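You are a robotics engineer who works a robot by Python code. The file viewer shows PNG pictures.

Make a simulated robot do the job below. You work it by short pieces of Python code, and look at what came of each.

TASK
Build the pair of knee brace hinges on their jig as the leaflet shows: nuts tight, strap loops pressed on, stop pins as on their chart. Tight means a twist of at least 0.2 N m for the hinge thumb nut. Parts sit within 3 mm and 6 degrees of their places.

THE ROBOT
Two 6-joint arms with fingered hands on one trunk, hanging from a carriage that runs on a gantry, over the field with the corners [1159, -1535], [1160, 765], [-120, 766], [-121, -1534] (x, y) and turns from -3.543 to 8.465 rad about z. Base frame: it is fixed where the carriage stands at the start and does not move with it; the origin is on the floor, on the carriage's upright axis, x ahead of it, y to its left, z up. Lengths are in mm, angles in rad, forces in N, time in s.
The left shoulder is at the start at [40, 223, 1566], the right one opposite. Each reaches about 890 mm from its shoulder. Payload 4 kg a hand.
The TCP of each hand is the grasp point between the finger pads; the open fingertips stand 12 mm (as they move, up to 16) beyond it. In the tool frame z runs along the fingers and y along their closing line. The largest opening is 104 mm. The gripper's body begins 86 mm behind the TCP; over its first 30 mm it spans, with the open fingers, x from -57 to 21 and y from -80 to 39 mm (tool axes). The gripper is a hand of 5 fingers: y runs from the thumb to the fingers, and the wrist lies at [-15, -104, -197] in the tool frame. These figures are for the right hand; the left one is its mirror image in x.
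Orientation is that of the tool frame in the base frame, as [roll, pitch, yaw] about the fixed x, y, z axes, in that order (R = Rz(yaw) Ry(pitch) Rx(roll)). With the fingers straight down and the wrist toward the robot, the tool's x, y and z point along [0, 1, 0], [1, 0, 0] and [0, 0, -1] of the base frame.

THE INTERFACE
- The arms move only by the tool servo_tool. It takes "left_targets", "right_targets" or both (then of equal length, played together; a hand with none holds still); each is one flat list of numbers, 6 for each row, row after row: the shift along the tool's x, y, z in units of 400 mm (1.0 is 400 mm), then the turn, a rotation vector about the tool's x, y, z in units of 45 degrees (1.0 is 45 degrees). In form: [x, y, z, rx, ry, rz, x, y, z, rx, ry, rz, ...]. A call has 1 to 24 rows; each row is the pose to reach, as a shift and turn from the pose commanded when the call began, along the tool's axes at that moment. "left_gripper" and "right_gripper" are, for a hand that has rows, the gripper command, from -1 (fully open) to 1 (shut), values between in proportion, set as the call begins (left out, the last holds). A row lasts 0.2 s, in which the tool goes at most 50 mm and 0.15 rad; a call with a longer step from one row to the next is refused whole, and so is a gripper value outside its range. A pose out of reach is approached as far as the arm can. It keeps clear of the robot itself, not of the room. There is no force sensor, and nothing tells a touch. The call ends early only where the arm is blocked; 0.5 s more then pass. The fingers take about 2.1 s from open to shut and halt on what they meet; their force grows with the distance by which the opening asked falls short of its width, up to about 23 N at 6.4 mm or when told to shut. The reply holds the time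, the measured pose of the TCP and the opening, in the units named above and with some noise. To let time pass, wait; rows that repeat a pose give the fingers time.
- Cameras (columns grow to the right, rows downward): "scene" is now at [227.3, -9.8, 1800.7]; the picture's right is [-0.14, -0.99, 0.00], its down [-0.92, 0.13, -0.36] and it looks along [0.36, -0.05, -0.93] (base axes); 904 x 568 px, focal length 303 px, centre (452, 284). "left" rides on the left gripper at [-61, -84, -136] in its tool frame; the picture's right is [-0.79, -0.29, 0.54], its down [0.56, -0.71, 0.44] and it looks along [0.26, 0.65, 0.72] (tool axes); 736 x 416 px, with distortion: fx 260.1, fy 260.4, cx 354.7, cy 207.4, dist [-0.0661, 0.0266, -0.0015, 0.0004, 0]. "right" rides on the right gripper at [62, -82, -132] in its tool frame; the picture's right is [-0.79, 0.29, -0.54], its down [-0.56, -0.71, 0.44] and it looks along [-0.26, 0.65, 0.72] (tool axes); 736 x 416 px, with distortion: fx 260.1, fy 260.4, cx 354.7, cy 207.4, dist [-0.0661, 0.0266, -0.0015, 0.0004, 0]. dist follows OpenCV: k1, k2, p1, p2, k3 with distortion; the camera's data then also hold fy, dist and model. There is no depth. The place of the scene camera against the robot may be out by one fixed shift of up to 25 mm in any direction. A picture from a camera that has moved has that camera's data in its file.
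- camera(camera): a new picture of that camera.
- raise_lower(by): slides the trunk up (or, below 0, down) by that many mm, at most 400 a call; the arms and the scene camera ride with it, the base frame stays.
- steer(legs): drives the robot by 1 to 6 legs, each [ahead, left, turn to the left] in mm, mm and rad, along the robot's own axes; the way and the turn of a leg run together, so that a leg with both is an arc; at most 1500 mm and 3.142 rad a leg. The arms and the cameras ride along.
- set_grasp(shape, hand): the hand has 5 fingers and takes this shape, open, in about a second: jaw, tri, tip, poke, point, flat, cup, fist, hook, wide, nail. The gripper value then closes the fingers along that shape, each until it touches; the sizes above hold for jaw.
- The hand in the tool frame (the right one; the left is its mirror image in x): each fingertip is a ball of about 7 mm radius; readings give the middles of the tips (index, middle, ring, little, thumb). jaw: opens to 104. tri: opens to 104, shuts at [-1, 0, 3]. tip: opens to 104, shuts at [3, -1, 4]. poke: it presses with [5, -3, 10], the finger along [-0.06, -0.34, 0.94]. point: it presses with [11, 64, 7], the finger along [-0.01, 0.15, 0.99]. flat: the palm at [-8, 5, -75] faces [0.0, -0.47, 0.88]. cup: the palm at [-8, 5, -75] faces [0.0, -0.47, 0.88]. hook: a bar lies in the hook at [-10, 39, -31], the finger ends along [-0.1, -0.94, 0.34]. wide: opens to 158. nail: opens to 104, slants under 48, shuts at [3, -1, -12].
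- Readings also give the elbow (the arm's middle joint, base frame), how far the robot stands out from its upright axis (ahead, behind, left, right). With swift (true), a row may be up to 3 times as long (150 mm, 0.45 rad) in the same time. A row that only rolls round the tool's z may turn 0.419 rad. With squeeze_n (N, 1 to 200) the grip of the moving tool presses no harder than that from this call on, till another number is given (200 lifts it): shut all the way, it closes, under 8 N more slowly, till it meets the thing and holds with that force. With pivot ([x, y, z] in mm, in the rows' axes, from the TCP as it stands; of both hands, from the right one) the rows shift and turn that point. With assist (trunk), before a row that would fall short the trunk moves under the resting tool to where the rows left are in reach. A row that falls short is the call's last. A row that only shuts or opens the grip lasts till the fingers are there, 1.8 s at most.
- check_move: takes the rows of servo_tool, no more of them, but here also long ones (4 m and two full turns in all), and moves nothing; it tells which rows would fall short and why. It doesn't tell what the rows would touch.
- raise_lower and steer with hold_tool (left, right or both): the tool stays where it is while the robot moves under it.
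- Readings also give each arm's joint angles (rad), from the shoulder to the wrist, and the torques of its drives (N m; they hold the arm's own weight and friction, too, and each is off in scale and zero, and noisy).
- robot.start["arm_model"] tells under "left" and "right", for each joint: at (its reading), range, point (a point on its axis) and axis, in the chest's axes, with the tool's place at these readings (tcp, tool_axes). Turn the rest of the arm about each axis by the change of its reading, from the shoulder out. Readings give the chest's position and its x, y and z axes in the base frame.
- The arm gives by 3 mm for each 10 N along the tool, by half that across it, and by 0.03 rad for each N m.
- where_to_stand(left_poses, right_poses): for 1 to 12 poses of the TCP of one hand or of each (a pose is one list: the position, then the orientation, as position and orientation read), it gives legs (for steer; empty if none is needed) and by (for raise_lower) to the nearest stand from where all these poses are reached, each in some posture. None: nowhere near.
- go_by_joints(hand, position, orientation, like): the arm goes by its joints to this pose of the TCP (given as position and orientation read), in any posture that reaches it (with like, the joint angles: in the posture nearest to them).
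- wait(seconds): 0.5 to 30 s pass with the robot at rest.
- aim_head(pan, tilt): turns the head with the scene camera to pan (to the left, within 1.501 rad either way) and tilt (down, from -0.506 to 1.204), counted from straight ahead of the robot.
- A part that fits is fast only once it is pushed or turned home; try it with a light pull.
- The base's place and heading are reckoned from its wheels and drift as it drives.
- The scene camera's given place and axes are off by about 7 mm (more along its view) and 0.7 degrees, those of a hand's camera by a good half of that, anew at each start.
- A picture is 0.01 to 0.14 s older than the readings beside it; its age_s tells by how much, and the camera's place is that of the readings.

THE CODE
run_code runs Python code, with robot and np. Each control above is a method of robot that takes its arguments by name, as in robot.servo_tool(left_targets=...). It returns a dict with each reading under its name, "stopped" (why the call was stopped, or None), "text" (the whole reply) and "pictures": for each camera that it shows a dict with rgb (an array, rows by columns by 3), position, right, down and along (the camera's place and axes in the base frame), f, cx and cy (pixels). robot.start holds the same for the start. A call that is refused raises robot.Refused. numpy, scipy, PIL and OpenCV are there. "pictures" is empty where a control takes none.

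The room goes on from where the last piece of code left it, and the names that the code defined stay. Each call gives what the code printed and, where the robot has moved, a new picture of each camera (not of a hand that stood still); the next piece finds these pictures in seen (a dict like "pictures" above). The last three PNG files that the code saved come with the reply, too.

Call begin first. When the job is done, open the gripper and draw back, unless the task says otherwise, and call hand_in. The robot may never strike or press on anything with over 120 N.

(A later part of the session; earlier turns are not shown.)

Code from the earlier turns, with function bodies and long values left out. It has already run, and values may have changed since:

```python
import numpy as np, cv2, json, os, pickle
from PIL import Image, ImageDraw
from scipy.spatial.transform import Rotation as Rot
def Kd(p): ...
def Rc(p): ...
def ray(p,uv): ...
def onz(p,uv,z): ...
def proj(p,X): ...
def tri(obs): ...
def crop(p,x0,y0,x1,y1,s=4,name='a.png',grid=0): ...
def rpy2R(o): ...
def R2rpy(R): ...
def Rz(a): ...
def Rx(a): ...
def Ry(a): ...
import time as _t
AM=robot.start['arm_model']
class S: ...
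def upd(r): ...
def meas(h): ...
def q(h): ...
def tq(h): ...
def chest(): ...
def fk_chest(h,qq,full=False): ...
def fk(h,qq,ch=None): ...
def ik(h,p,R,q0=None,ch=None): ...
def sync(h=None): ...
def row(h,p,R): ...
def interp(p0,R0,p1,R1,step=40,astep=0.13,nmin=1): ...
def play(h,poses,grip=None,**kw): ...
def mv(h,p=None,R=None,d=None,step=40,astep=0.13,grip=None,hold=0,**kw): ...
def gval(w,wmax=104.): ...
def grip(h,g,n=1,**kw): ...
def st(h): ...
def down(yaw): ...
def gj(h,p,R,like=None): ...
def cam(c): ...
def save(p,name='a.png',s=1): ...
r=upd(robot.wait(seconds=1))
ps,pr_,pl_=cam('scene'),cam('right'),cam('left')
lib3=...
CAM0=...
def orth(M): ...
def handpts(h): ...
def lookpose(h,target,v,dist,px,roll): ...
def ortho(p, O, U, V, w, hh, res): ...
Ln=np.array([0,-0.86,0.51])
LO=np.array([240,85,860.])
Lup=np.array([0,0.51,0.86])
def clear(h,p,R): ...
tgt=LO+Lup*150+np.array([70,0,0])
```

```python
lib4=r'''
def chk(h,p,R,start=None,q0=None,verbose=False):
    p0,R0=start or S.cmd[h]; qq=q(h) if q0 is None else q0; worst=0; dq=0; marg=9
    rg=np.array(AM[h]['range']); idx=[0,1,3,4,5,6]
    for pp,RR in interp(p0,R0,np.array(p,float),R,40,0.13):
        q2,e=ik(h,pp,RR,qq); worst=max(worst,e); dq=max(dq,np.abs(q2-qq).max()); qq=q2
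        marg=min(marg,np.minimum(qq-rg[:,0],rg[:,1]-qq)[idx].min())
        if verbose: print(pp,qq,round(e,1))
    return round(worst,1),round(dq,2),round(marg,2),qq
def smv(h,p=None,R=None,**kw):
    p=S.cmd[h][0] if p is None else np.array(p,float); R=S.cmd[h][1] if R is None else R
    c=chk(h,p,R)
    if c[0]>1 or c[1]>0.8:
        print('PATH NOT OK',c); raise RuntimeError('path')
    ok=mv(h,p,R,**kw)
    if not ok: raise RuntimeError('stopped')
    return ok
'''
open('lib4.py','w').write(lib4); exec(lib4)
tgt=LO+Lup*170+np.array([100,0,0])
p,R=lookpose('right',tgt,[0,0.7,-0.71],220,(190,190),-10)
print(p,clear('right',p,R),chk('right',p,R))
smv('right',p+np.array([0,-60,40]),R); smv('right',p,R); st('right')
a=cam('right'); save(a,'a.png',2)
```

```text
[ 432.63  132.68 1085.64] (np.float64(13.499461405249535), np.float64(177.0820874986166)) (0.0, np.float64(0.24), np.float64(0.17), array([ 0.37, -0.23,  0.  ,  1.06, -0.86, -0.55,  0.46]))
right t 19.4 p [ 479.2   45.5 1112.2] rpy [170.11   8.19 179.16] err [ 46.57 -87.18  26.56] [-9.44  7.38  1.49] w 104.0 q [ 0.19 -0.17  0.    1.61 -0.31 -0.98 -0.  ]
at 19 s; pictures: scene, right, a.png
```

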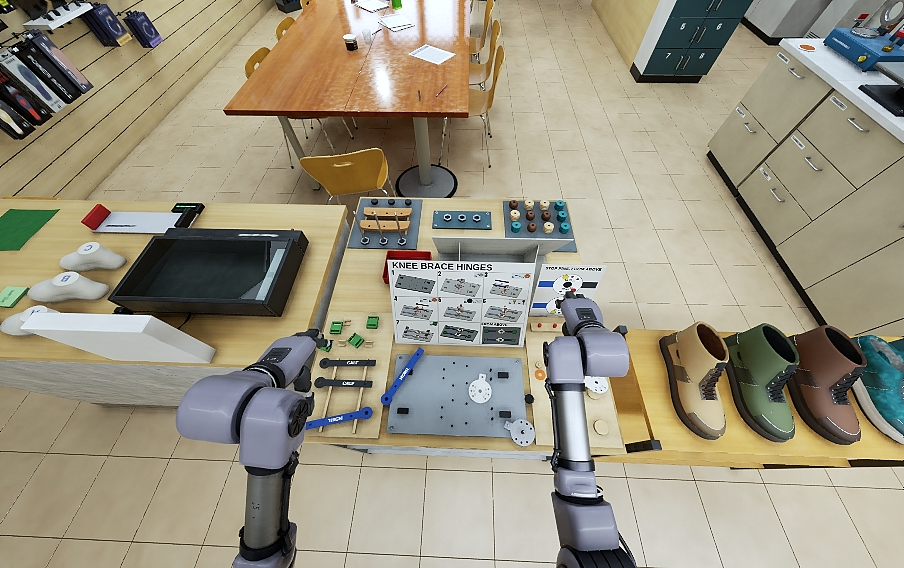

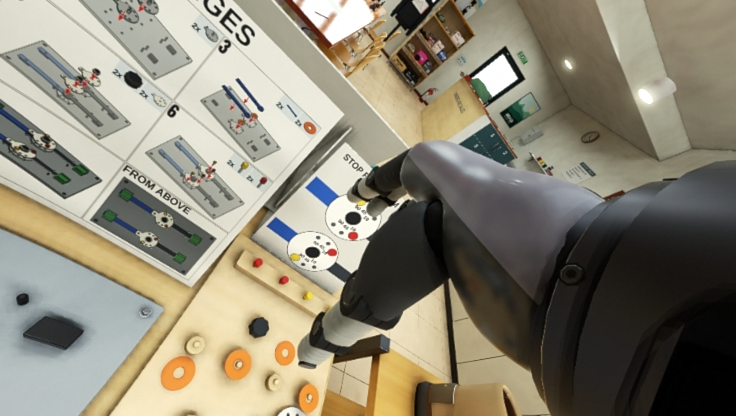

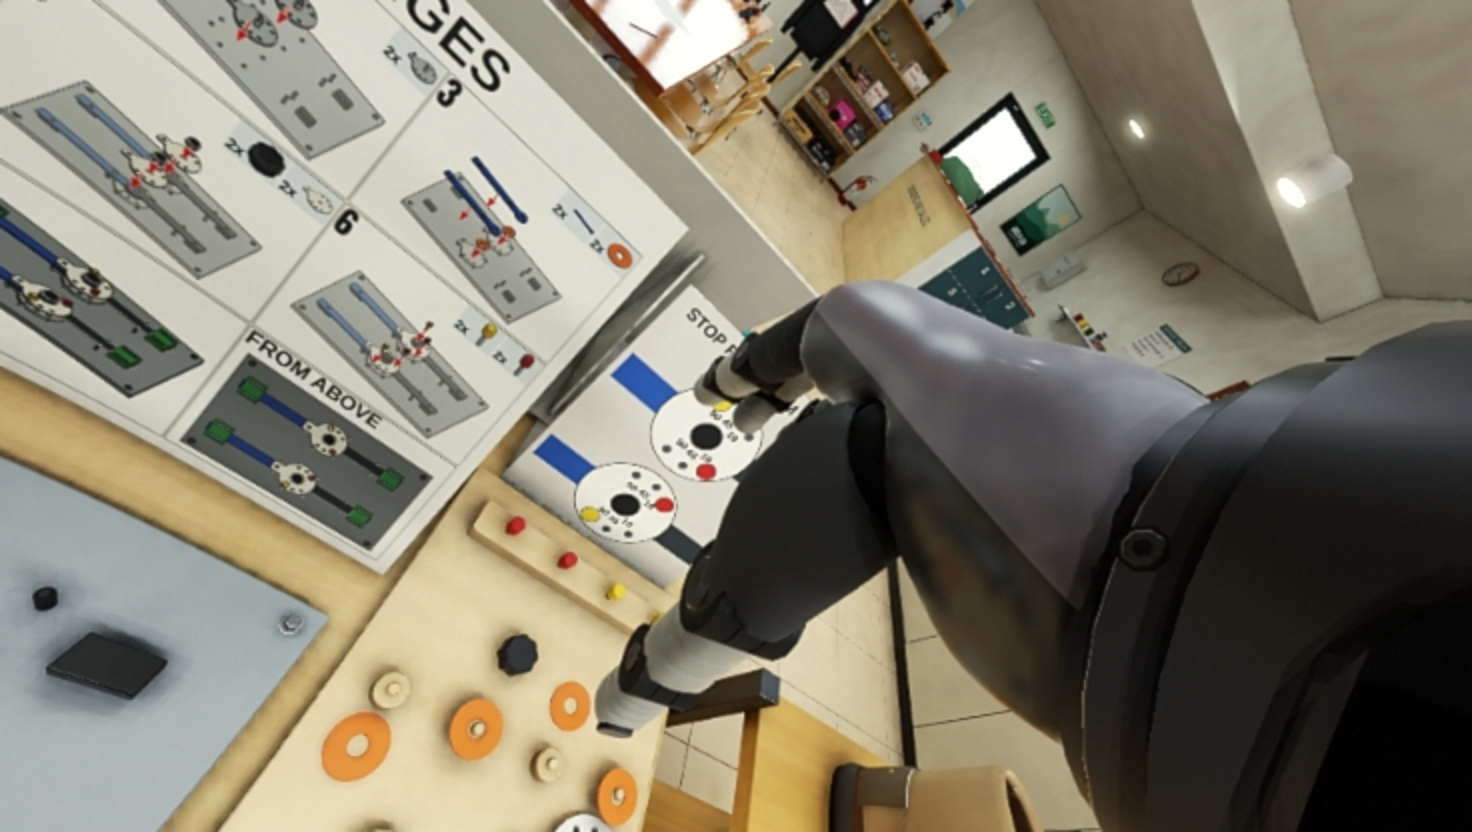

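```python
for l in S.log[-4:]:
    print({k:v for k,v in l.items() if not k.startswith('left')})
sync('right')
p0,R0=S.cmd['right']
rows=[x for pp,RR in interp(p0,R0,p,R) for x in row('right',pp,RR)]
print(robot.check_move(right_targets=[float(x) for x in rows])['text'])
```

```text
{'stopped': None, 'taken': ''}
{'stopped': None, 'time': 17.8, 'right_position': [488.9, -9.1, 1162.9], 'right_orientation': [2.969, 0.143, 3.127], 'right_width': 104.0, 'right_shape': 'jaw', 'right_fingertips': [[11.4, 58.3, 3.2], [-10.0, 58.9, 3.5], [-30.9, 59.1, 0.1], [-54.4, 54.6, -17.7], [-1.2, -59.8, 1.9]], 'right_joint angles': [0.082, -0.199, 0.0, 1.922, -0.293, -1.173, -0.099], 'right_joint torques': [9.55, -1.89, -0.6, 7.87, -0.73, 0.84, -0.03], 'right_elbow': [405.6, -434.2, 1234.1], 'right hand out of reach, approached as far as the arm can': "row 4 (row 4: the arm would meet the robot's body; short by 32.0 mm and 0.07 rad)", "right joints allow a turn about the tool's z of": [0.0, -1.745], 'trunk travel left (down, up)': [-740.0, 60.0], 'robot x, y, heading': [252.1, -535.4, 1.595], 'stands out': [593.0, 94.0, 363.0, 308.0], 'chest position': [253.2, -534.0, 1567.8], 'chest axes': [[-0.0224, 0.9997, 0.0], [-0.9997, -0.0224, 0.0001], [0.0001, 0.0, 1.0]], 'head pan, tilt': [0.0, 1.002]}
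{'stopped': None, 'time': 19.4, 'right_position': [479.2, 45.5, 1112.2], 'right_orientation': [2.969, 0.143, 3.127], 'right_width': 104.0, 'right_shape': 'jaw', 'right_fingertips': [[11.4, 58.3, 3.2], [-10.0, 58.9, 3.5], [-30.9, 59.1, 0.1], [-54.4, 54.6, -17.7], [-1.2, -59.8, 1.9]], 'right_joint angles': [0.188, -0.169, 0.0, 1.613, -0.314, -0.983, -0.003], 'right_joint torques': [12.53, -2.14, -0.67, 7.5, -0.91, 0.76, -0.09], 'right_elbow': [414.8, -399.2, 1239.2], "right joints allow a turn about the tool's z of": [0.0, -3.142], 'trunk travel left (down, up)': [-740.0, 60.0], 'robot x, y, heading': [252.1, -535.4, 1.595], 'stands out': [647.0, 94.0, 363.0, 299.0], 'chest position': [253.2, -534.0, 1567.8], 'chest axes': [[-0.0224, 0.9997, 0.0001], [-0.9997, -0.0224, 0.0001], [0.0001, -0.0001, 1.0]], 'head pan, tilt': [0.0, 1.002]}
{'stopped': None, 'taken': ''}
right hand would fall short: row 1, 2, 3 (row 1: the arm would meet the robot's body; short by 11.0 mm and 0.017 rad; another posture of the arm reaches the last pose; with assist the robot looks for a place from which the rows are in reach)
right fingertips at the last pose, as now bent (base frame): [[422.0, 189.0, 1099.0], [442.0, 189.0, 1104.0], [461.0, 186.0, 1113.0], [480.0, 174.0, 1135.0], [434.0, 77.0, 1064.0]]
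at 19 s; pictures: scene
```

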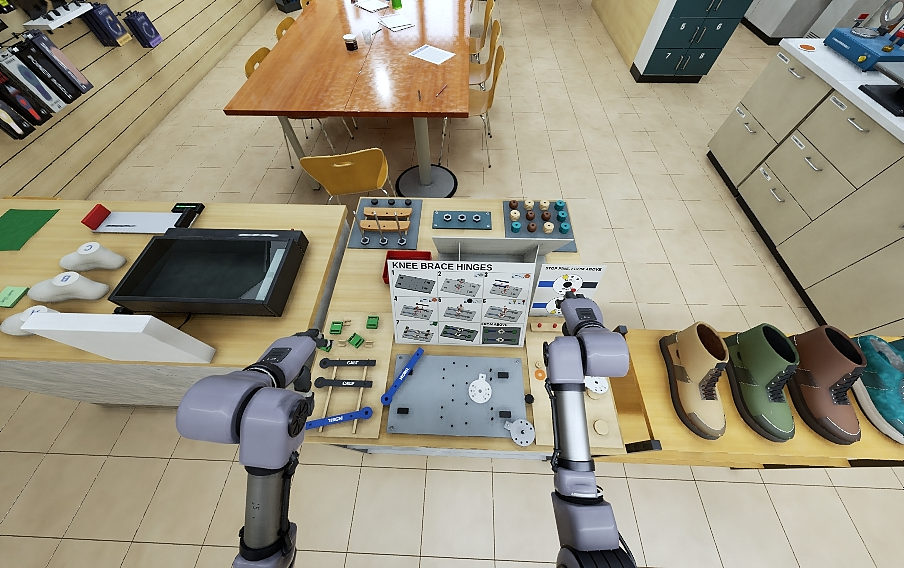

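```python
lib5=r'''
def short(r): return [ (k,v) for k,v in r.items() if 'out of reach' in k or 'block' in k]
def play(h,poses,grip=None,check=True,**kw):
    r=None
    for i in range(0,len(poses),24):
        ch=poses[i:i+24]
        a={h+'_targets':[float(x) for p,R in ch for x in row(h,p,R)]}
        if check and (np.abs(a[h+'_targets']).reshape(-1,6)[:,:3].max()>0.02 or np.abs(a[h+'_targets']).reshape(-1,6)[:,3:].max()>0.05):
            t=robot.check_move(**a)['text']
            if 'fall short' in t.split('\n')[0] and 'would fall short' in t:
                print(t); raise RuntimeError('would fall short')
        if grip is not None and i==0: a[h+'_gripper']=float(grip)
        r=upd(robot.servo_tool(**a,**kw))
        known=set(robot.start.keys())
        ex={k:v for k,v in r.items() if k not in known and 'joints allow' not in k}
        if ex: print('EXTRA',ex)
        if r.get('stopped') or short(r):
            sync(h); raise RuntimeError('stopped/short')
        S.cmd[h]=(np.array(ch[-1][0],float),ch[-1][1])
    return True
def heading():
    c,C=chest(); return np.arctan2(C[1,0],C[0,0])
def goto(x,y,hd=None,**kw):
    c,C=chest(); h0=heading()
    d=Rz(np.degrees(h0)).T@np.array([x-c[0],y-c[1],0])
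    legs=[]
    if np.hypot(d[0],d[1])>3: legs.append([float(d[0]),float(d[1]),0.])
    if hd is not None and abs(np.radians(hd)-h0)>0.01: legs.append([0.,0.,float(np.radians(hd)-h0)])
    rel={h:(C.T@(S.cmd[h][0]-c),C.T@S.cmd[h][1]) for h in S.cmd}
    r=upd(robot.steer(legs=legs,**kw)); upd(robot.wait(seconds=0.5)); sync()
    print('base',S.r['chest position'],round(np.degrees(heading()),2),S.r['robot x, y, heading'])
'''
open('lib5.py','w').write(lib5); exec(lib5)
print(robot.check_move(right_targets=[0,-0.1,0,0,0,0])['text'])
smv('right',[520,-80,1200],down(91))
goto(30,-500,90)
st('right')
```

```text
every row is in reach
right fingertips at the last pose, as now bent (base frame): [[468.0, 63.0, 1111.0], [489.0, 64.0, 1113.0], [510.0, 63.0, 1120.0], [531.0, 56.0, 1140.0], [480.0, -52.0, 1093.0]]
base [27.4, -500.9, 1567.2] 90.1 [29.5, -500.9, 1.571]
right t 23.2 p [ 301.5  -52.5 1197.6] rpy [179.91  -0.06 179.74] err [0. 0. 0.] [0. 0. 0.] w 104.0 q [ 0.04  0.03  0.    2.21  0.02 -1.6   0.02]
at 23 s; pictures: scene, right, left
```

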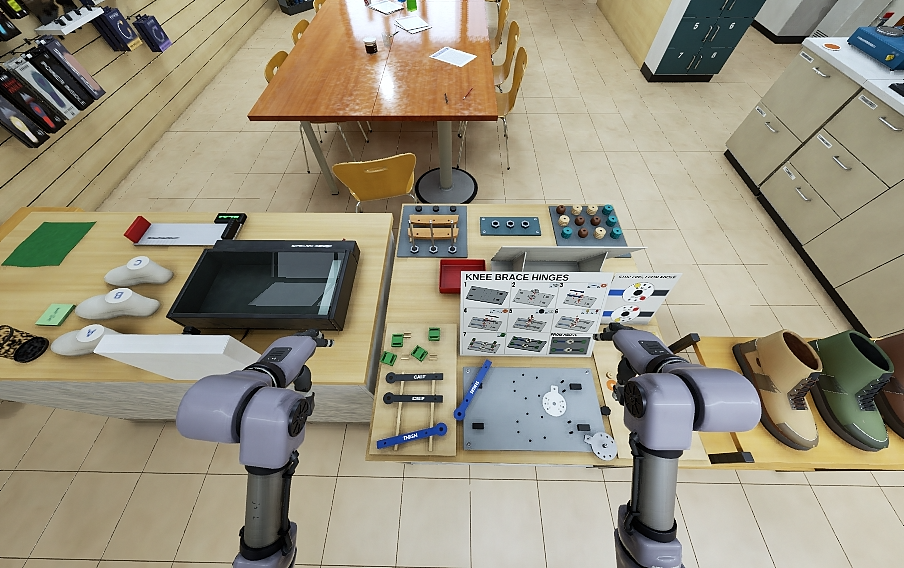

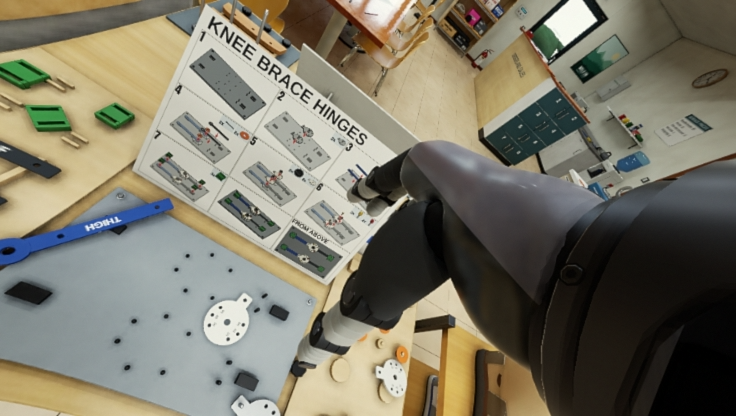

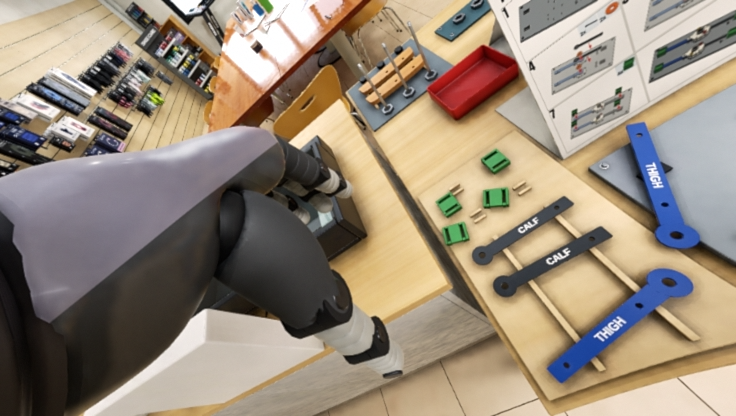

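```python
calR=[cam('right')]
poses=[([330,-20,1100],down(90)),
       ([340,20,1080],Rx(20)@down(90)),
       ([430,20,1080],Rx(20)@down(110)),
       ([450,-60,1050],down(115)),
       ([450,-120,1030],down(80)),
       ([380,-130,1030],Ry(-20)@down(90)),
       ([300,-130,1020],Rx(-15)@down(120)),
       ([250,-60,1020],down(135)),
       ([250,-100,1060],Ry(15)@Rx(-10)@down(130)),
       ([350,-150,1100],down(65))]
for p,R in poses:
    print(p,np.round(clear('right',np.array(p),R)),end=' ')
    try:
        smv('right',p,R); upd(robot.wait(seconds=0.5)); calR.append(cam('right')); st('right')
    except RuntimeError as e: print('skip',e)
def sheet(ps,name,cols=2,box=(0,0,736,416)):
    ims=[p['rgb'][box[1]:box[3],box[0]:box[2]] for p in ps]
    while len(ims)%cols: ims.append(ims[0]*0)
    Image.fromarray(np.vstack([np.hstack(ims[i:i+cols]) for i in range(0,len(ims),cols)])).save(name)
sheet(calR,'a.png',3,(0,0,480,416))
```

```text
[330, -20, 1100] [143. 219.] right t 25.5 p [ 332.8  -18.6 1102.8] rpy [179.79  -0.17 179.74] err [2.8 1.4 2.8] [ 0.21  0.17 -0.26] w 104.0 q [ 0.01  0.13  0.    1.9   0.11 -1.26  0.05]
[340, 20, 1080] [113. 176.] right t 27.0 p [ 342.9   21.  1083.5] rpy [159.97   0.   179.97] err [2.9 1.  3.5] [ 0.03 -0.   -0.03] w 104.0 q [-0.08  0.15  0.    1.76  0.11 -0.69  0.05]
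[430, 20, 1080] [102. 175.] right t 28.5 p [ 431.6   20.9 1084. ] rpy [ 161.06    6.47 -161.23] err [1.6 0.9 4. ] [-0.02  0.25 -0.11] w 104.0 q [-0.06  0.53  0.    1.68  0.8  -0.65 -0.46]
[450, -60, 1050] [136. 169.] right t 30.0 p [ 452.3  -59.8 1052.6] rpy [ 179.97    0.   -155.04] err [2.3 0.2 2.6] [ 0.03  0.01 -0.04] w 104.0 q [-0.12  0.65  0.    1.71  0.9  -0.96 -0.43]
[450, -120, 1030] [191. 149.] right t 31.9 p [ 451.6 -119.  1031.8] rpy [179.91   0.17 169.82] err [1.6 1.  1.8] [ 0.06 -0.19 -0.18] w 104.0 q [-0.36  0.5   0.    1.85  0.22 -0.85  0.42]
[380, -130, 1030] [199. 141.] right t 33.4 p [ 381.4 -129.9 1031.6] rpy [179.68  20.05 179.85] err [1.4 0.1 1.6] [ 0.3  -0.05 -0.04] w 104.0 q [-0.34  0.07  0.    1.9  -0.3  -0.92  0.04]
[300, -130, 1020] [172. 115.] right t 35.5 p [ 302.8 -130.1 1021.6] rpy [-166.96   -7.56 -150.86] err [ 2.8 -0.1  1.6] [-0.04  0.12 -0.01] w 104.0 q [-0.13  0.21  0.    1.88  0.5  -1.41 -0.41]
[250, -60, 1020] [119. 139.] right t 37.0 p [ 252.1  -61.5 1021.7] rpy [ 179.85    0.29 -135.22] err [ 2.1 -1.5  1.7] [ 0.31 -0.1  -0.22] w 104.0 q [-0.03  0.09  0.    1.77  0.55 -1.26 -0.8 ]
[250, -100, 1060] [168. 158.] right t 38.6 p [ 251.7 -101.  1062.4] rpy [ 177.67  -17.82 -138.43] err [ 1.7 -1.   2.4] [ 0.04  0.03 -0.12] w 104.0 q [-0.07  0.3   0.    1.88  0.92 -1.37 -0.51]
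[350, -150, 1100] [252. 219.] right t 41.5 p [ 352.7 -150.1 1100.1] rpy [179.62  -0.17 155.1 ] err [ 2.7 -0.1  0.1] [ 0.41 -0.    0.1 ] w 104.0 q [-0.37  0.07  0.    2.19 -0.23 -1.23  0.49]
at 41 s; pictures: scene, right, a.png
```

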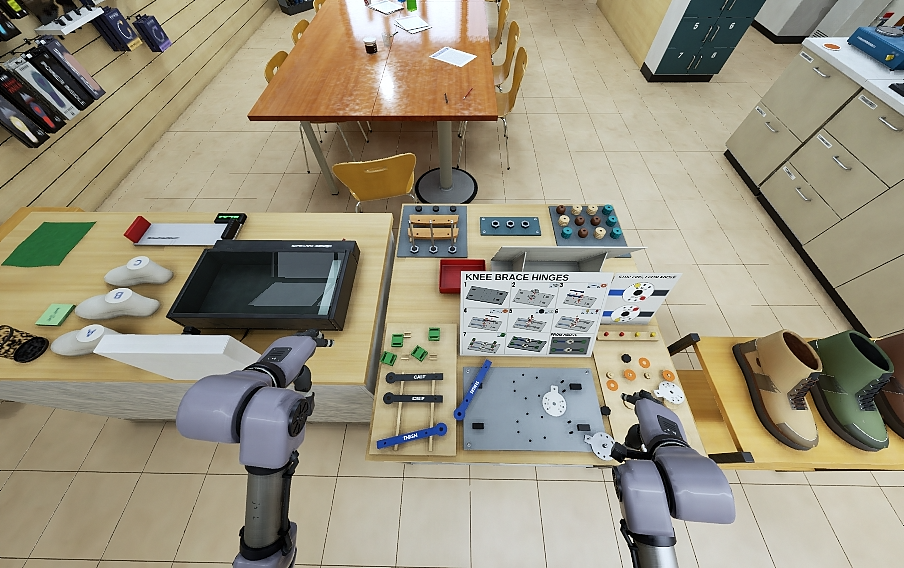

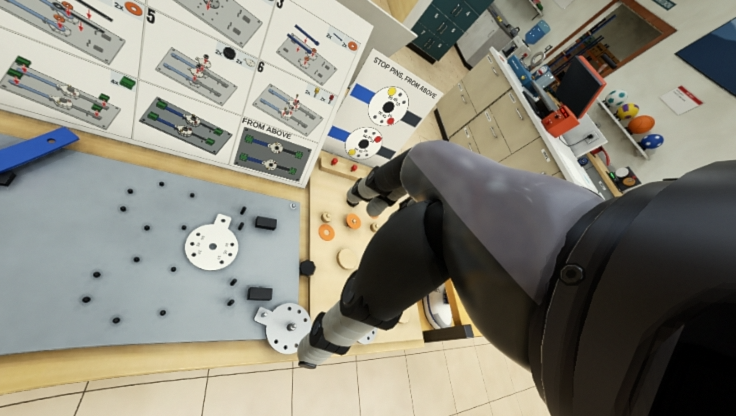

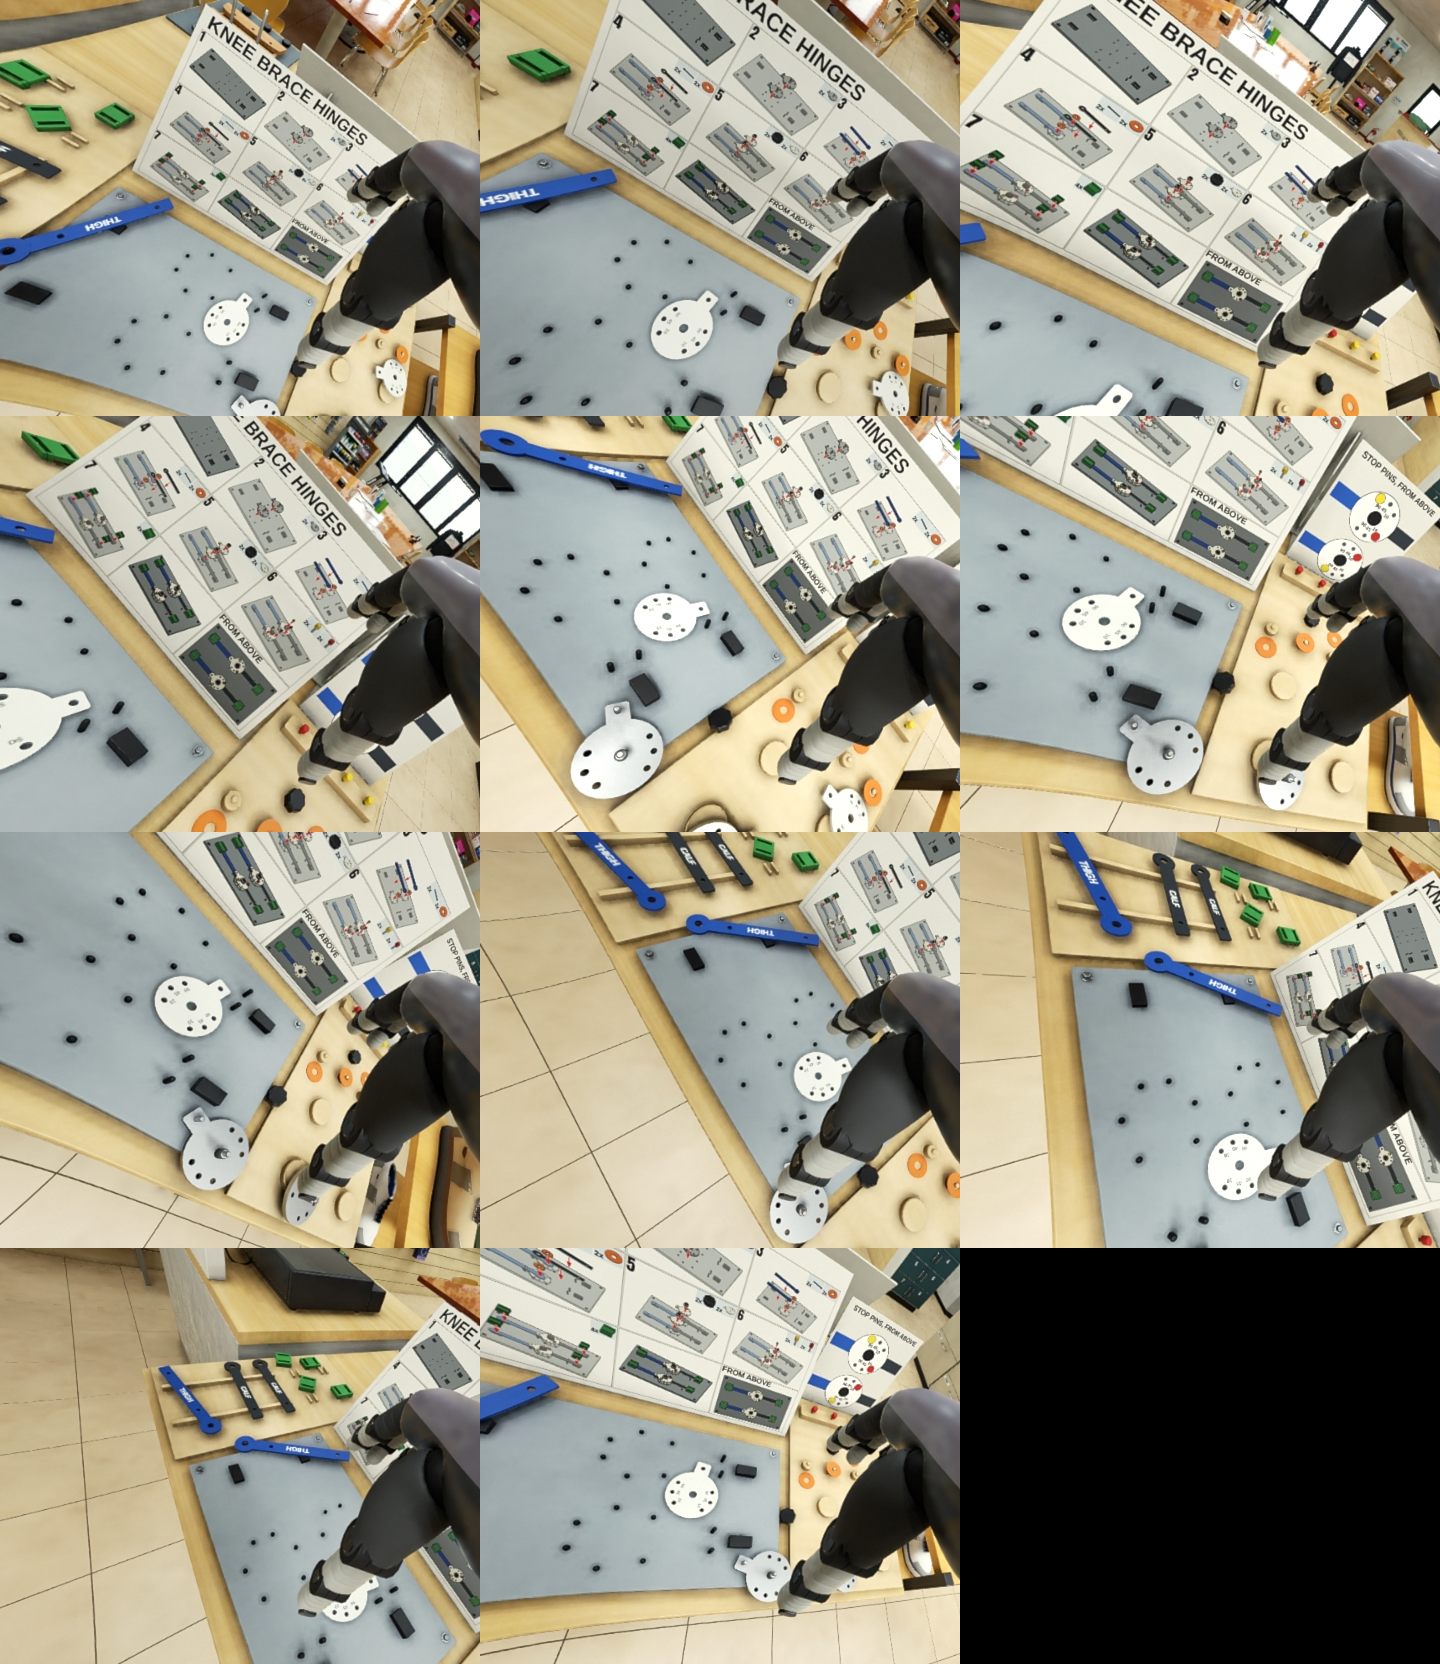

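```python
lib6=r'''
from scipy.sparse import lil_matrix
sift=cv2.SIFT_create(nfeatures=5000,contrastThreshold=0.015)
def handmask(h):
    m=np.full((416,736),255,np.uint8)
    if h=='right': poly=[(335,175),(405,130),(736,130),(736,416),(380,416),(285,375),(290,320),(340,250)]
    else: poly=[(0,160),(250,115),(300,135),(365,180),(365,290),(420,380),(380,416),(0,416)]
    cv2.fillPoly(m,[np.array(poly)],0); return m
def feats(p):
    if 'kp' not in p:
        g=cv2.cvtColor(p['rgb'],cv2.COLOR_RGB2GRAY); g=cv2.resize(g,None,fx=2,fy=2,interpolation=cv2.INTER_CUBIC)
        m=cv2.resize(handmask(p['cam']),None,fx=2,fy=2,interpolation=cv2.INTER_NEAREST)
        k,d=sift.detectAndCompute(g,m)
        p['kp']=(np.array([x.pt for x in k])-0.25+0.5)/2-0.5; d=np.sqrt(d/d.sum(1)[:,None]); p['de']=d.astype(np.float32)
    return p['kp'],p['de']
def tri2(o1,v1,o2,v2):
    w=o1-o2; b=(v1*v2).sum(1); d=v1@w; e=v2@w; den=1-b*b+1e-12
    s=(b*e-d)/den; t=(e-b*d)/den
    X1=o1+v1*s[:,None]; X2=o2+v2*t[:,None]
    return (X1+X2)/2, np.linalg.norm(X1-X2,axis=1), s,t
def tracks(ps,tol=0.03,maxd=1500):
    bf=cv2.BFMatcher(); par={}
    def find(a):
        while par.setdefault(a,a)!=a: a=par[a]
        return a
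    for i in range(len(ps)):
        for j in range(i+1,len(ps)):
            k1,d1=feats(ps[i]); k2,d2=feats(ps[j])
            m=[a for a,b in bf.knnMatch(d1,d2,k=2) if a.distance<0.75*b.distance]
            if len(m)<8: continue
            a=np.array([x.queryIdx for x in m]); b=np.array([x.trainIdx for x in m])
            X,e,s,t=tri2(ps[i]['position'],ray(ps[i],k1[a]),ps[j]['position'],ray(ps[j],k2[b]))
            ok=(s>80)&(t>80)&(s<maxd)&(e<tol*s)
            for x,y in zip(a[ok],b[ok]): par[find((i,x))]=find((j,y))
    g={}
    for k in list(par): g.setdefault(find(k),[]).append(k)
    return [[(i,ps[i]['kp'][x]) for i,x in t] for t in g.values() if len(t)==len(set(i for i,x in t)) and len(t)>=3]
def setcam(p,HE=None,dp=None):
    cp,cR=(HE or CAM)[p['cam']]; t,R=p['tcp']
    if dp is not None: t=t+dp[:3]; R=Rot.from_rotvec(dp[3:]).as_matrix()@R
    p['position']=t+R@cp; M=R@cR; p['right'],p['down'],p['along']=M[:,0],M[:,1],M[:,2]; return p
def pj(Xc,p):
    K,d=Kd(p); x=Xc[:,0]/Xc[:,2]; y=Xc[:,1]/Xc[:,2]; r2=x*x+y*y
    k=1+d[0]*r2+d[1]*r2*r2
    return np.c_[K[0,0]*(x*k+2*d[2]*x*y+d[3]*(r2+2*x*x))+K[0,2],K[1,1]*(y*k+d[2]*(r2+2*y*y)+2*d[3]*x*y)+K[1,2]]
def ba(ps,T,h,sp=0.7,sr=0.003,free_he=True,intr=False,x0=None):
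    n=len(ps); X0=np.array([tri([(ps[i],uv) for i,uv in t])[0] for t in T])
    ci=np.array([i for t in T for i,uv in t]); pi=np.array([k for k,t in enumerate(T) for _ in t]); UV=np.array([uv for t in T for i,uv in t])
    t0=np.array([p['tcp'][0] for p in ps]); R0=np.array([p['tcp'][1] for p in ps]); cp0,cR0=CAM[h]
    NG=10
    def f(x):
        cp=cp0+x[:3]; cR=Rot.from_rotvec(x[3:6]/300).as_matrix()@cR0
        D=x[NG:NG+6*n].reshape(n,6); X=x[NG+6*n:].reshape(-1,3)
        R=Rot.from_rotvec(D[:,3:]/300).as_matrix()@R0; o=t0+D[:,:3]+R@cp; M=R@cR
        Xc=np.einsum('ni,nij->nj',X[pi]-o[ci],M[ci])
        pp=dict(ps[0]); pp['f']=pp['f']+x[6]; pp['fy']=pp['fy']+x[6]; pp['cx']+=x[7]; pp['cy']+=x[8]; pp['dist']=pp['dist']+np.array([x[9]/1000,0,0,0,0])
        r=(pj(Xc,pp)-UV).ravel()/0.35
        r=r/np.sqrt(np.sqrt(1+r*r/4))
        return np.r_[r,(D[:,:3]/sp).ravel(),(D[:,3:]/300/sr).ravel(),x[:6]/(8 if free_he else 1e-3),x[6:10]/(3 if intr else 1e-3)]
    x=np.r_[np.zeros(NG+6*n),X0.ravel()]
    m=len(ci); A=lil_matrix((2*m+6*n+NG,len(x)),dtype=int)
    for k in range(2):
        rr=2*np.arange(m)+k
        for j in range(NG): A[rr,j]=1
        for j in range(6): A[rr,NG+6*ci+j]=1
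        for j in range(3): A[rr,NG+6*n+3*pi+j]=1
    for i in range(n):
        for j in range(3): A[2*m+3*i+j,NG+6*i+j]=1; A[2*m+3*n+3*i+j,NG+6*i+3+j]=1
    for j in range(NG): A[2*m+6*n+j,j]=1
    from scipy.optimize._numdiff import approx_derivative,group_columns
    from scipy.sparse.linalg import spsolve
    import scipy.sparse as sps
    A=A.tocsr(); G=group_columns(A); lam=1e-4; c=(f(x)**2).sum()
    for it in range(25):
        J=approx_derivative(f,x,method='2-point',abs_step=1e-4,sparsity=(A,G)).tocsc(); H=(J.T@J).tocsc(); g=J.T@f(x)
        for _ in range(6):
            dx=-spsolve(H+lam*sps.diags(H.diagonal()),g); c2=(f(x+dx)**2).sum()
            if c2<c: break
            lam*=10
        if c2>=c: break
        x=x+dx; lam=max(lam/10,1e-9); done=c-c2<1e-3; c=c2
        if done: break
    r=np.linalg.norm(f(x)[:2*m].reshape(-1,2),axis=1)*.35
    D=x[NG:NG+6*n].reshape(n,6).copy(); D[:,3:]/=300
    return dict(he=(cp0+x[:3],Rot.from_rotvec(x[3:6]/300).as_matrix()@cR0),g=x[:NG],D=D,X=x[NG+6*n:].reshape(-1,3),r=r,pi=pi,ci=ci)
'''
open('lib6.py','w').write(lib6); exec(lib6)
CAM={h:(CAM0[h][0].copy(),orth(CAM0[h][1])) for h in CAM0}
for p in calR: setcam(p)
t0=_t.time(); T=tracks(calR); print(len(T),sum(map(len,T)),_t.time()-t0)
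B=ba(calR,T,'right'); print(B['g'],np.median(B['r']),_t.time()-t0)
bad=set(B['pi'][B['r']>0.9]); T2=[t for k,t in enumerate(T) if k not in bad]; print(len(T2))
B=ba(calR,T2,'right'); print(B['g'],np.median(B['r']),np.bincount(B['ci'])); print(np.c_[B['D'][:,:3],np.degrees(B['D'][:,3:])])
B2=ba(calR,T2,'right',intr=True); print(B2['g'],np.median(B2['r']))
```

```text
1580 6913 54.55180597305298
[ -1.02  -5.42 -14.18  -1.75  -0.22   2.83   0.    -0.    -0.    -0.  ] 0.15935222094391668 72.15639567375183
1400
[ -1.11  -5.44 -13.74  -1.88  -0.11   2.75   0.    -0.    -0.    -0.  ] 0.14214032184896072 [624 751 784 849 688 459 488 475 234 172 611]
[[ 1.07  0.51  0.62  0.08 -0.    0.  ]
 [-0.28 -0.64  0.4  -0.04 -0.1   0.  ]
 [-0.06 -0.11 -0.58 -0.    0.13  0.11]
 [ 0.2  -0.19 -0.33  0.08 -0.08 -0.06]
 [-0.61 -0.05 -0.02 -0.03 -0.06  0.  ]
 [-0.2  -0.07 -0.02  0.01  0.    0.08]
 [ 0.73 -0.1  -0.11  0.03  0.02  0.02]
 [-0.51  0.13  0.62  0.02 -0.04 -0.03]
 [-0.58  0.02 -0.82 -0.09 -0.08 -0.08]
 [ 0.49  0.2  -0.21 -0.   -0.02  0.01]
 [-0.16  0.33  0.5   0.15  0.07  0.01]]
[ -0.35  -5.49 -14.06  -2.09  -0.04   2.53   0.16  -0.33  -0.58   0.39] 0.1417912360536002
at 41 s; pictures: none, as the robot has not moved
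```

```python
CAM['right']=B['he']
for p,d in zip(calR,B['D']): setcam(p,dp=d)
X=B['X']
sel=(X[:,0]>40)&(X[:,0]<430)&(X[:,1]>70)&(X[:,1]<260)&(X[:,2]>890)
def fitplane(P,it=5,tol=2):
    k=np.ones(len(P),bool)
    for i in range(it):
        c=P[k].mean(0); n=np.linalg.svd(P[k]-c,full_matrices=False)[2][2]; e=(P-c)@n; k=np.abs(e)<max(tol,2*np.std(e[k]))
    return c,n*np.sign(n[2]),np.std(e[k]),k.sum()
Lc,Ln,e,k=fitplane(X[sel]); print(Lc,Ln,e,k)
s2=(X[:,2]<885)&(X[:,2]>820)&(X[:,1]<60)&(X[:,1]>-230)
print(np.histogram(X[s2,2],bins=np.arange(836,882,2)))
U=np.cross([0,0,1],Ln); U/=np.linalg.norm(U); V=np.cross(U,Ln); print(U,V)
uv=np.c_[(X[sel]-Lc)@U,(X[sel]-Lc)@V]; print(uv.min(0),uv.max(0))
O=Lc-U*260-V*180
im=ortho(calR[2],O,U,V,480,340,3); Image.fromarray(im).save('a.png')
def overlay(p,pts,box,s=5,name='b.png',rad=None,col=(0,255,0)):
    c=crop(p,*box,s,None); d=ImageDraw.Draw(c)
    for i,X in enumerate(pts):
        u=(proj(p,X)-box[:2]+.5)*s; d.ellipse([u[0]-2,u[1]-2,u[0]+2,u[1]+2],fill=col)
        if rad:
            v=X-p['position']; v/=np.linalg.norm(v); a=np.cross(v,[0,0,1.]); a/=np.linalg.norm(a); b=np.cross(v,a)
            w=(proj(p,np.array([X+rad*(a*np.cos(t)+b*np.sin(t)) for t in np.linspace(0,6.283,30)]))-box[:2]+.5)*s
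            d.line([tuple(x) for x in w],fill=col)
    if name: c.save(name)
    return c
p=calR[-1]; t,R=p['tcp']; p0=setcam(dict(p))
overlay(p0,t+p['tips']@R.T,(270,150,430,390),5,'b.png',7)
```

```text
[243.83 165.56 989.6 ] [-0.   -0.87  0.5 ] 0.6661498527613617 976
(array([ 0,  2,  0,  0,  3,  1,  5,  3,  5, 11, 24, 15, 15, 10, 20, 11,  2,  0,  1,  0,  0,  0]), array([836, 838, 840, 842, 844, 846, 848, 850, 852, 854, 856, 858, 860, 862, 864, 866, 868, 870, 872, 874, 876, 878, 880]))
[ 1. -0.  0.] [-0.   -0.5  -0.87]
[-203.03 -130.48] [177.21 115.49]
at 41 s; pictures: a.png, b.png
```

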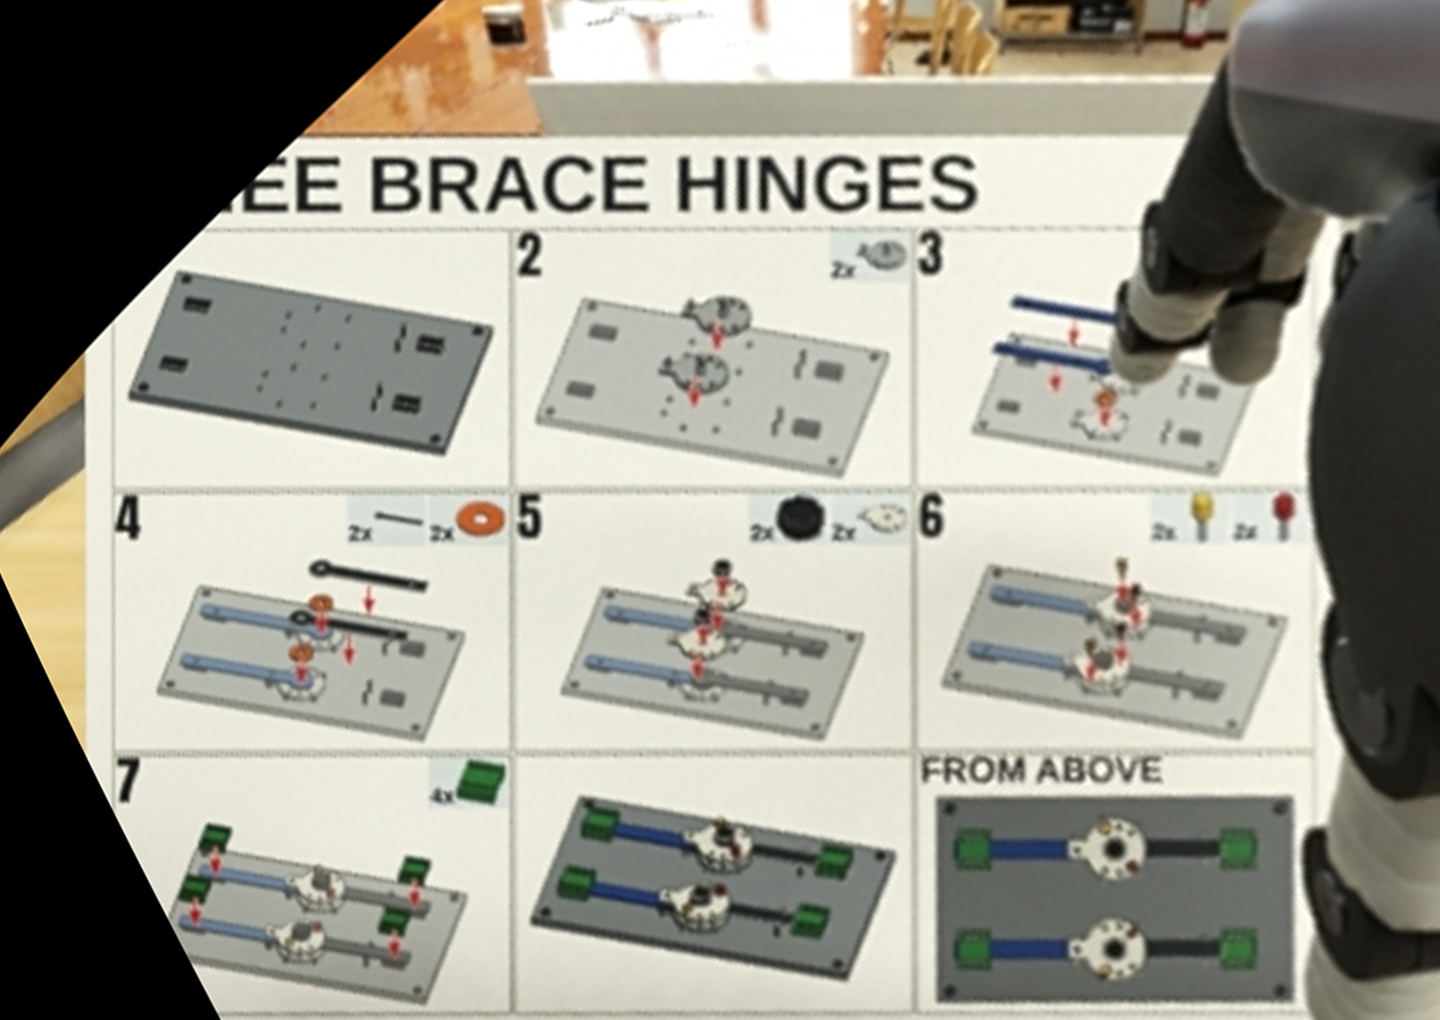

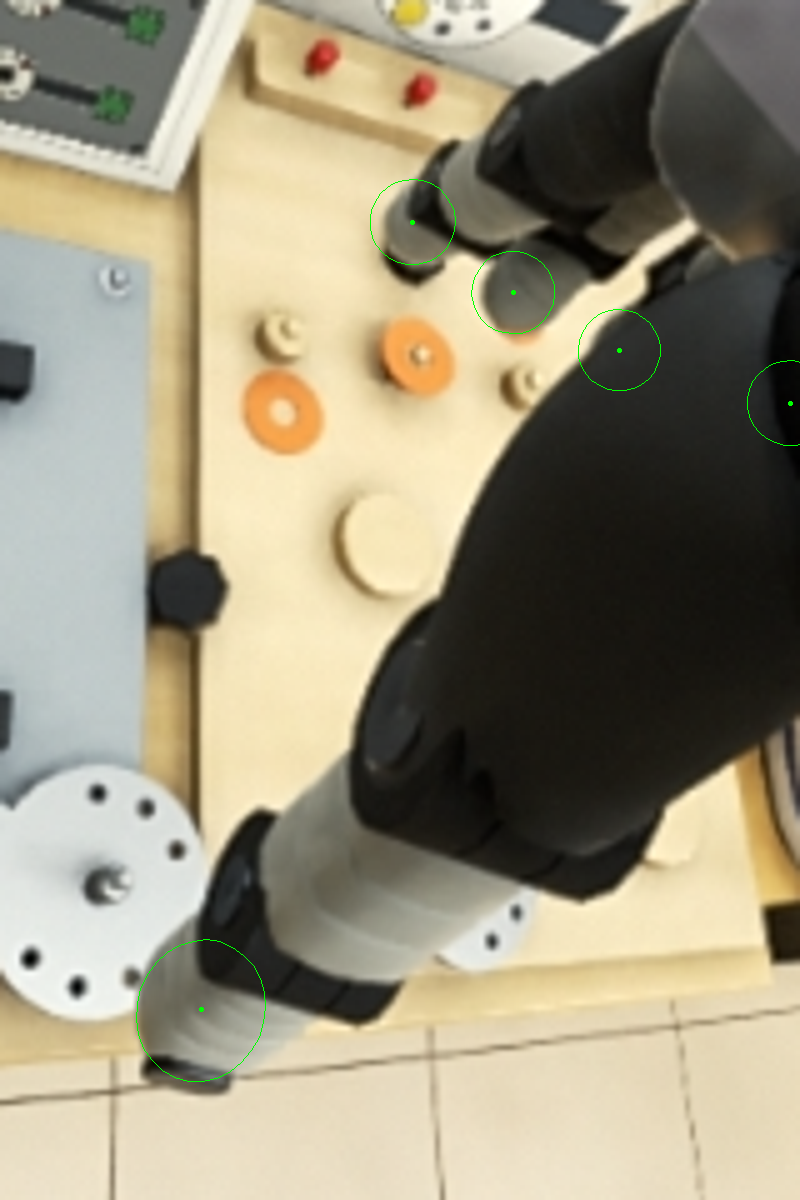

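```python
CAM0['right']=CAM['right']
LO=Lc.copy(); LU,LV,LOO=U.copy(),V.copy(),O.copy()
def bestlook(h,tgt,dists,vs,pxs,rolls,minc=25,minz=60):
    out=[]
    for dist in dists:
        for v in vs:
            for px in pxs:
                for roll in rolls:
                    p,R=lookpose(h,tgt,v,dist,px,roll); c=clear(h,p,R)
                    if c[0]<minc or c[1]<minz: continue
                    qq,e=ik(h,p,R)
                    if e>.5 or qq[1]<-0.1 or qq[5]>-0.35 or qq[3]<0.5: continue
                    out.append((dist,v,px,roll,p,R,c,qq))
        if out: break
    return out
views={}
for name,(u,v) in dict(p2=(238,120),p3=(371,120),p5=(238,207),p6=(371,207),p4=(104,207),p7=(104,294),p9=(330,294)).items():
    tgt=LOO+LU*u+LV*v
    o=bestlook('right',tgt,[150,165,180,200,220],[(0,.8,-.6),(-.3,.75,-.58),(-.5,.7,-.5)],[(130,130),(190,110)],(-40,-20,0,20))
    print(name,len(o),[(x[0],x[1],x[2],x[3],np.round(x[6])) for x in o[:2]])
    if o: views[name]=(tgt,o[0])
```

```text
p2 4 [(220, (0, 0.8, -0.6), (130, 130), -20, array([ 28., 205.])), (220, (0, 0.8, -0.6), (130, 130), 0, array([ 33., 178.]))]
p3 4 [(220, (0, 0.8, -0.6), (130, 130), -20, array([ 28., 205.])), (220, (0, 0.8, -0.6), (130, 130), 0, array([ 33., 178.]))]
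p5 4 [(220, (0, 0.8, -0.6), (130, 130), -20, array([ 28., 130.])), (220, (0, 0.8, -0.6), (130, 130), 0, array([ 33., 102.]))]
p6 3 [(220, (0, 0.8, -0.6), (130, 130), 0, array([ 33., 102.])), (220, (0, 0.8, -0.6), (130, 130), 20, array([39., 77.]))]
p4 0 []
p7 0 []
p9 0 []
at 41 s; pictures: none, as the robot has not moved
```

```python
SPAN={'right':[(-61,24),(-68,74),(-129,11)],'left':[(-61,24),(-68,74),(-129,11)]}
def handpts(h):
    sx,sy,sz=SPAN[h]
    P=[[x,y,z] for x in sx for y in sy for z in sz]
    P+=[[62+a,-82+b,-132+c] for a in(-25,25) for b in(-25,25) for c in(-25,25)]
    P+=[[-15+a,-104+b,-197+c] for a in(-70,70) for b in(-50,50) for c in(-50,50)]
    P=np.array(P,float)
    if h=='left': P[:,0]*=-1
    return P
upd(robot.set_grasp(shape='fist',hand='right')); SPAN['right']=[(-58,28),(-52,41),(-129,-12)]
print(S.r['right_fingertips'])
views={}
for name,(u,v) in dict(p3=(371,120),p2=(238,120),p5=(238,207),p6=(371,207),p4=(104,207),p7=(104,294),p9=(330,294)).items():
    tgt=LOO+LU*u+LV*v
    o=bestlook('right',tgt,[165,180,200,220,240],[(0,.8,-.6),(-.2,.7,-.68),(-.45,.6,-.65)],[(150,130),(200,110)],(-40,-20,0,20),minc=22,minz=45)
    print(name,len(o),[(x[0],x[1],x[2],x[3],np.round(x[6])) for x in o[:2]])
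    if o: views[name]=(tgt,o[0])
```

```text
[[7.4, -4.5, -51.8], [-10.5, -7.2, -55.1], [-26.2, -10.2, -57.7], [-41.4, -11.3, -59.6], [26.0, 30.9, -16.4]]
p3 2 [(180, (0, 0.8, -0.6), (150, 130), 0, array([ 22., 177.])), (180, (0, 0.8, -0.6), (150, 130), 20, array([ 27., 152.]))]
p2 2 [(180, (0, 0.8, -0.6), (150, 130), 0, array([ 22., 177.])), (180, (0, 0.8, -0.6), (150, 130), 20, array([ 27., 152.]))]
p5 2 [(180, (0, 0.8, -0.6), (150, 130), 0, array([ 22., 101.])), (180, (0, 0.8, -0.6), (150, 130), 20, array([27., 77.]))]
p6 5 [(200, (0, 0.8, -0.6), (150, 130), 20, array([47., 89.])), (200, (0, 0.8, -0.6), (200, 110), 0, array([ 35., 102.]))]
p4 2 [(240, (-0.45, 0.6, -0.65), (150, 130), 20, array([29., 88.])), (240, (-0.45, 0.6, -0.65), (200, 110), 20, array([33., 75.]))]
p7 0 []
p9 2 [(240, (-0.2, 0.7, -0.68), (200, 110), -20, array([46., 75.])), (240, (-0.2, 0.7, -0.68), (200, 110), 0, array([52., 58.]))]
at 43 s; pictures: scene, right
```

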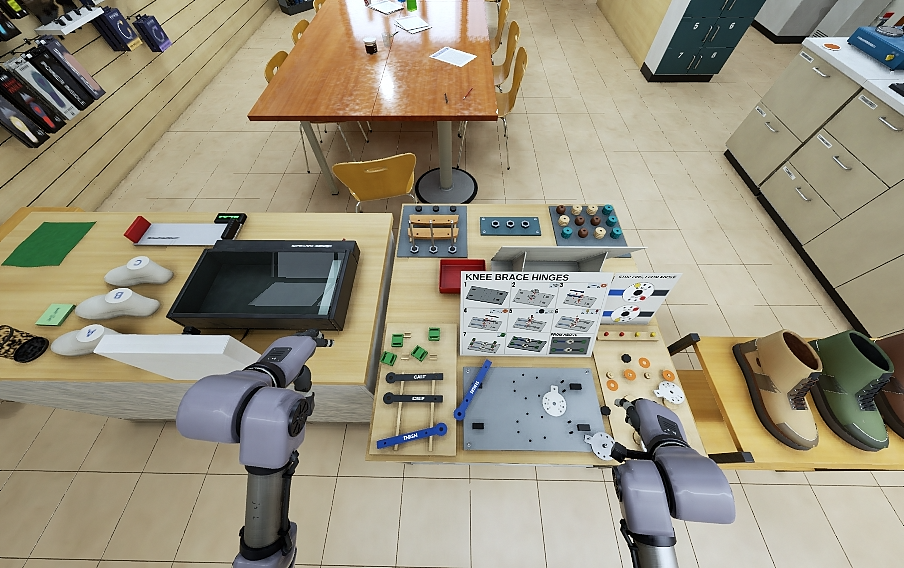

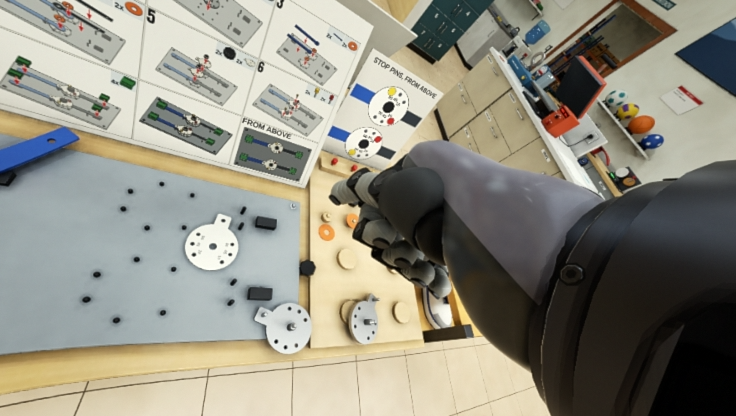

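```python
def look(h,wait=0.5):
    upd(robot.wait(seconds=wait)); return setcam(cam(h))
LP={}
for name in ['p3','p2','p5']:
    tgt,o=views[name]; p,R=o[4],o[5]
    p=p+Ln*6-np.array([2.3,0,2.0])
    try:
        smv('right',p+Ln*60,R); smv('right',p,R,step=20); LP[name]=look('right'); smv('right',p+Ln*60,R)
    except RuntimeError as e: print(name,e)
def panel(p,u,v,w=150,hh=100,res=9): return ortho(p,LOO+LU*(u-w/2)+LV*(v-hh/2),LU,LV,w,hh,res)
Image.fromarray(panel(LP['p3'],371,120)).save('a.png')
Image.fromarray(panel(LP['p2'],238,120)).save('b.png')
Image.fromarray(panel(LP['p5'],238,207)).save('c.png')
```

```text
at 55 s; pictures: scene, right, a.png, b.png, c.png
```

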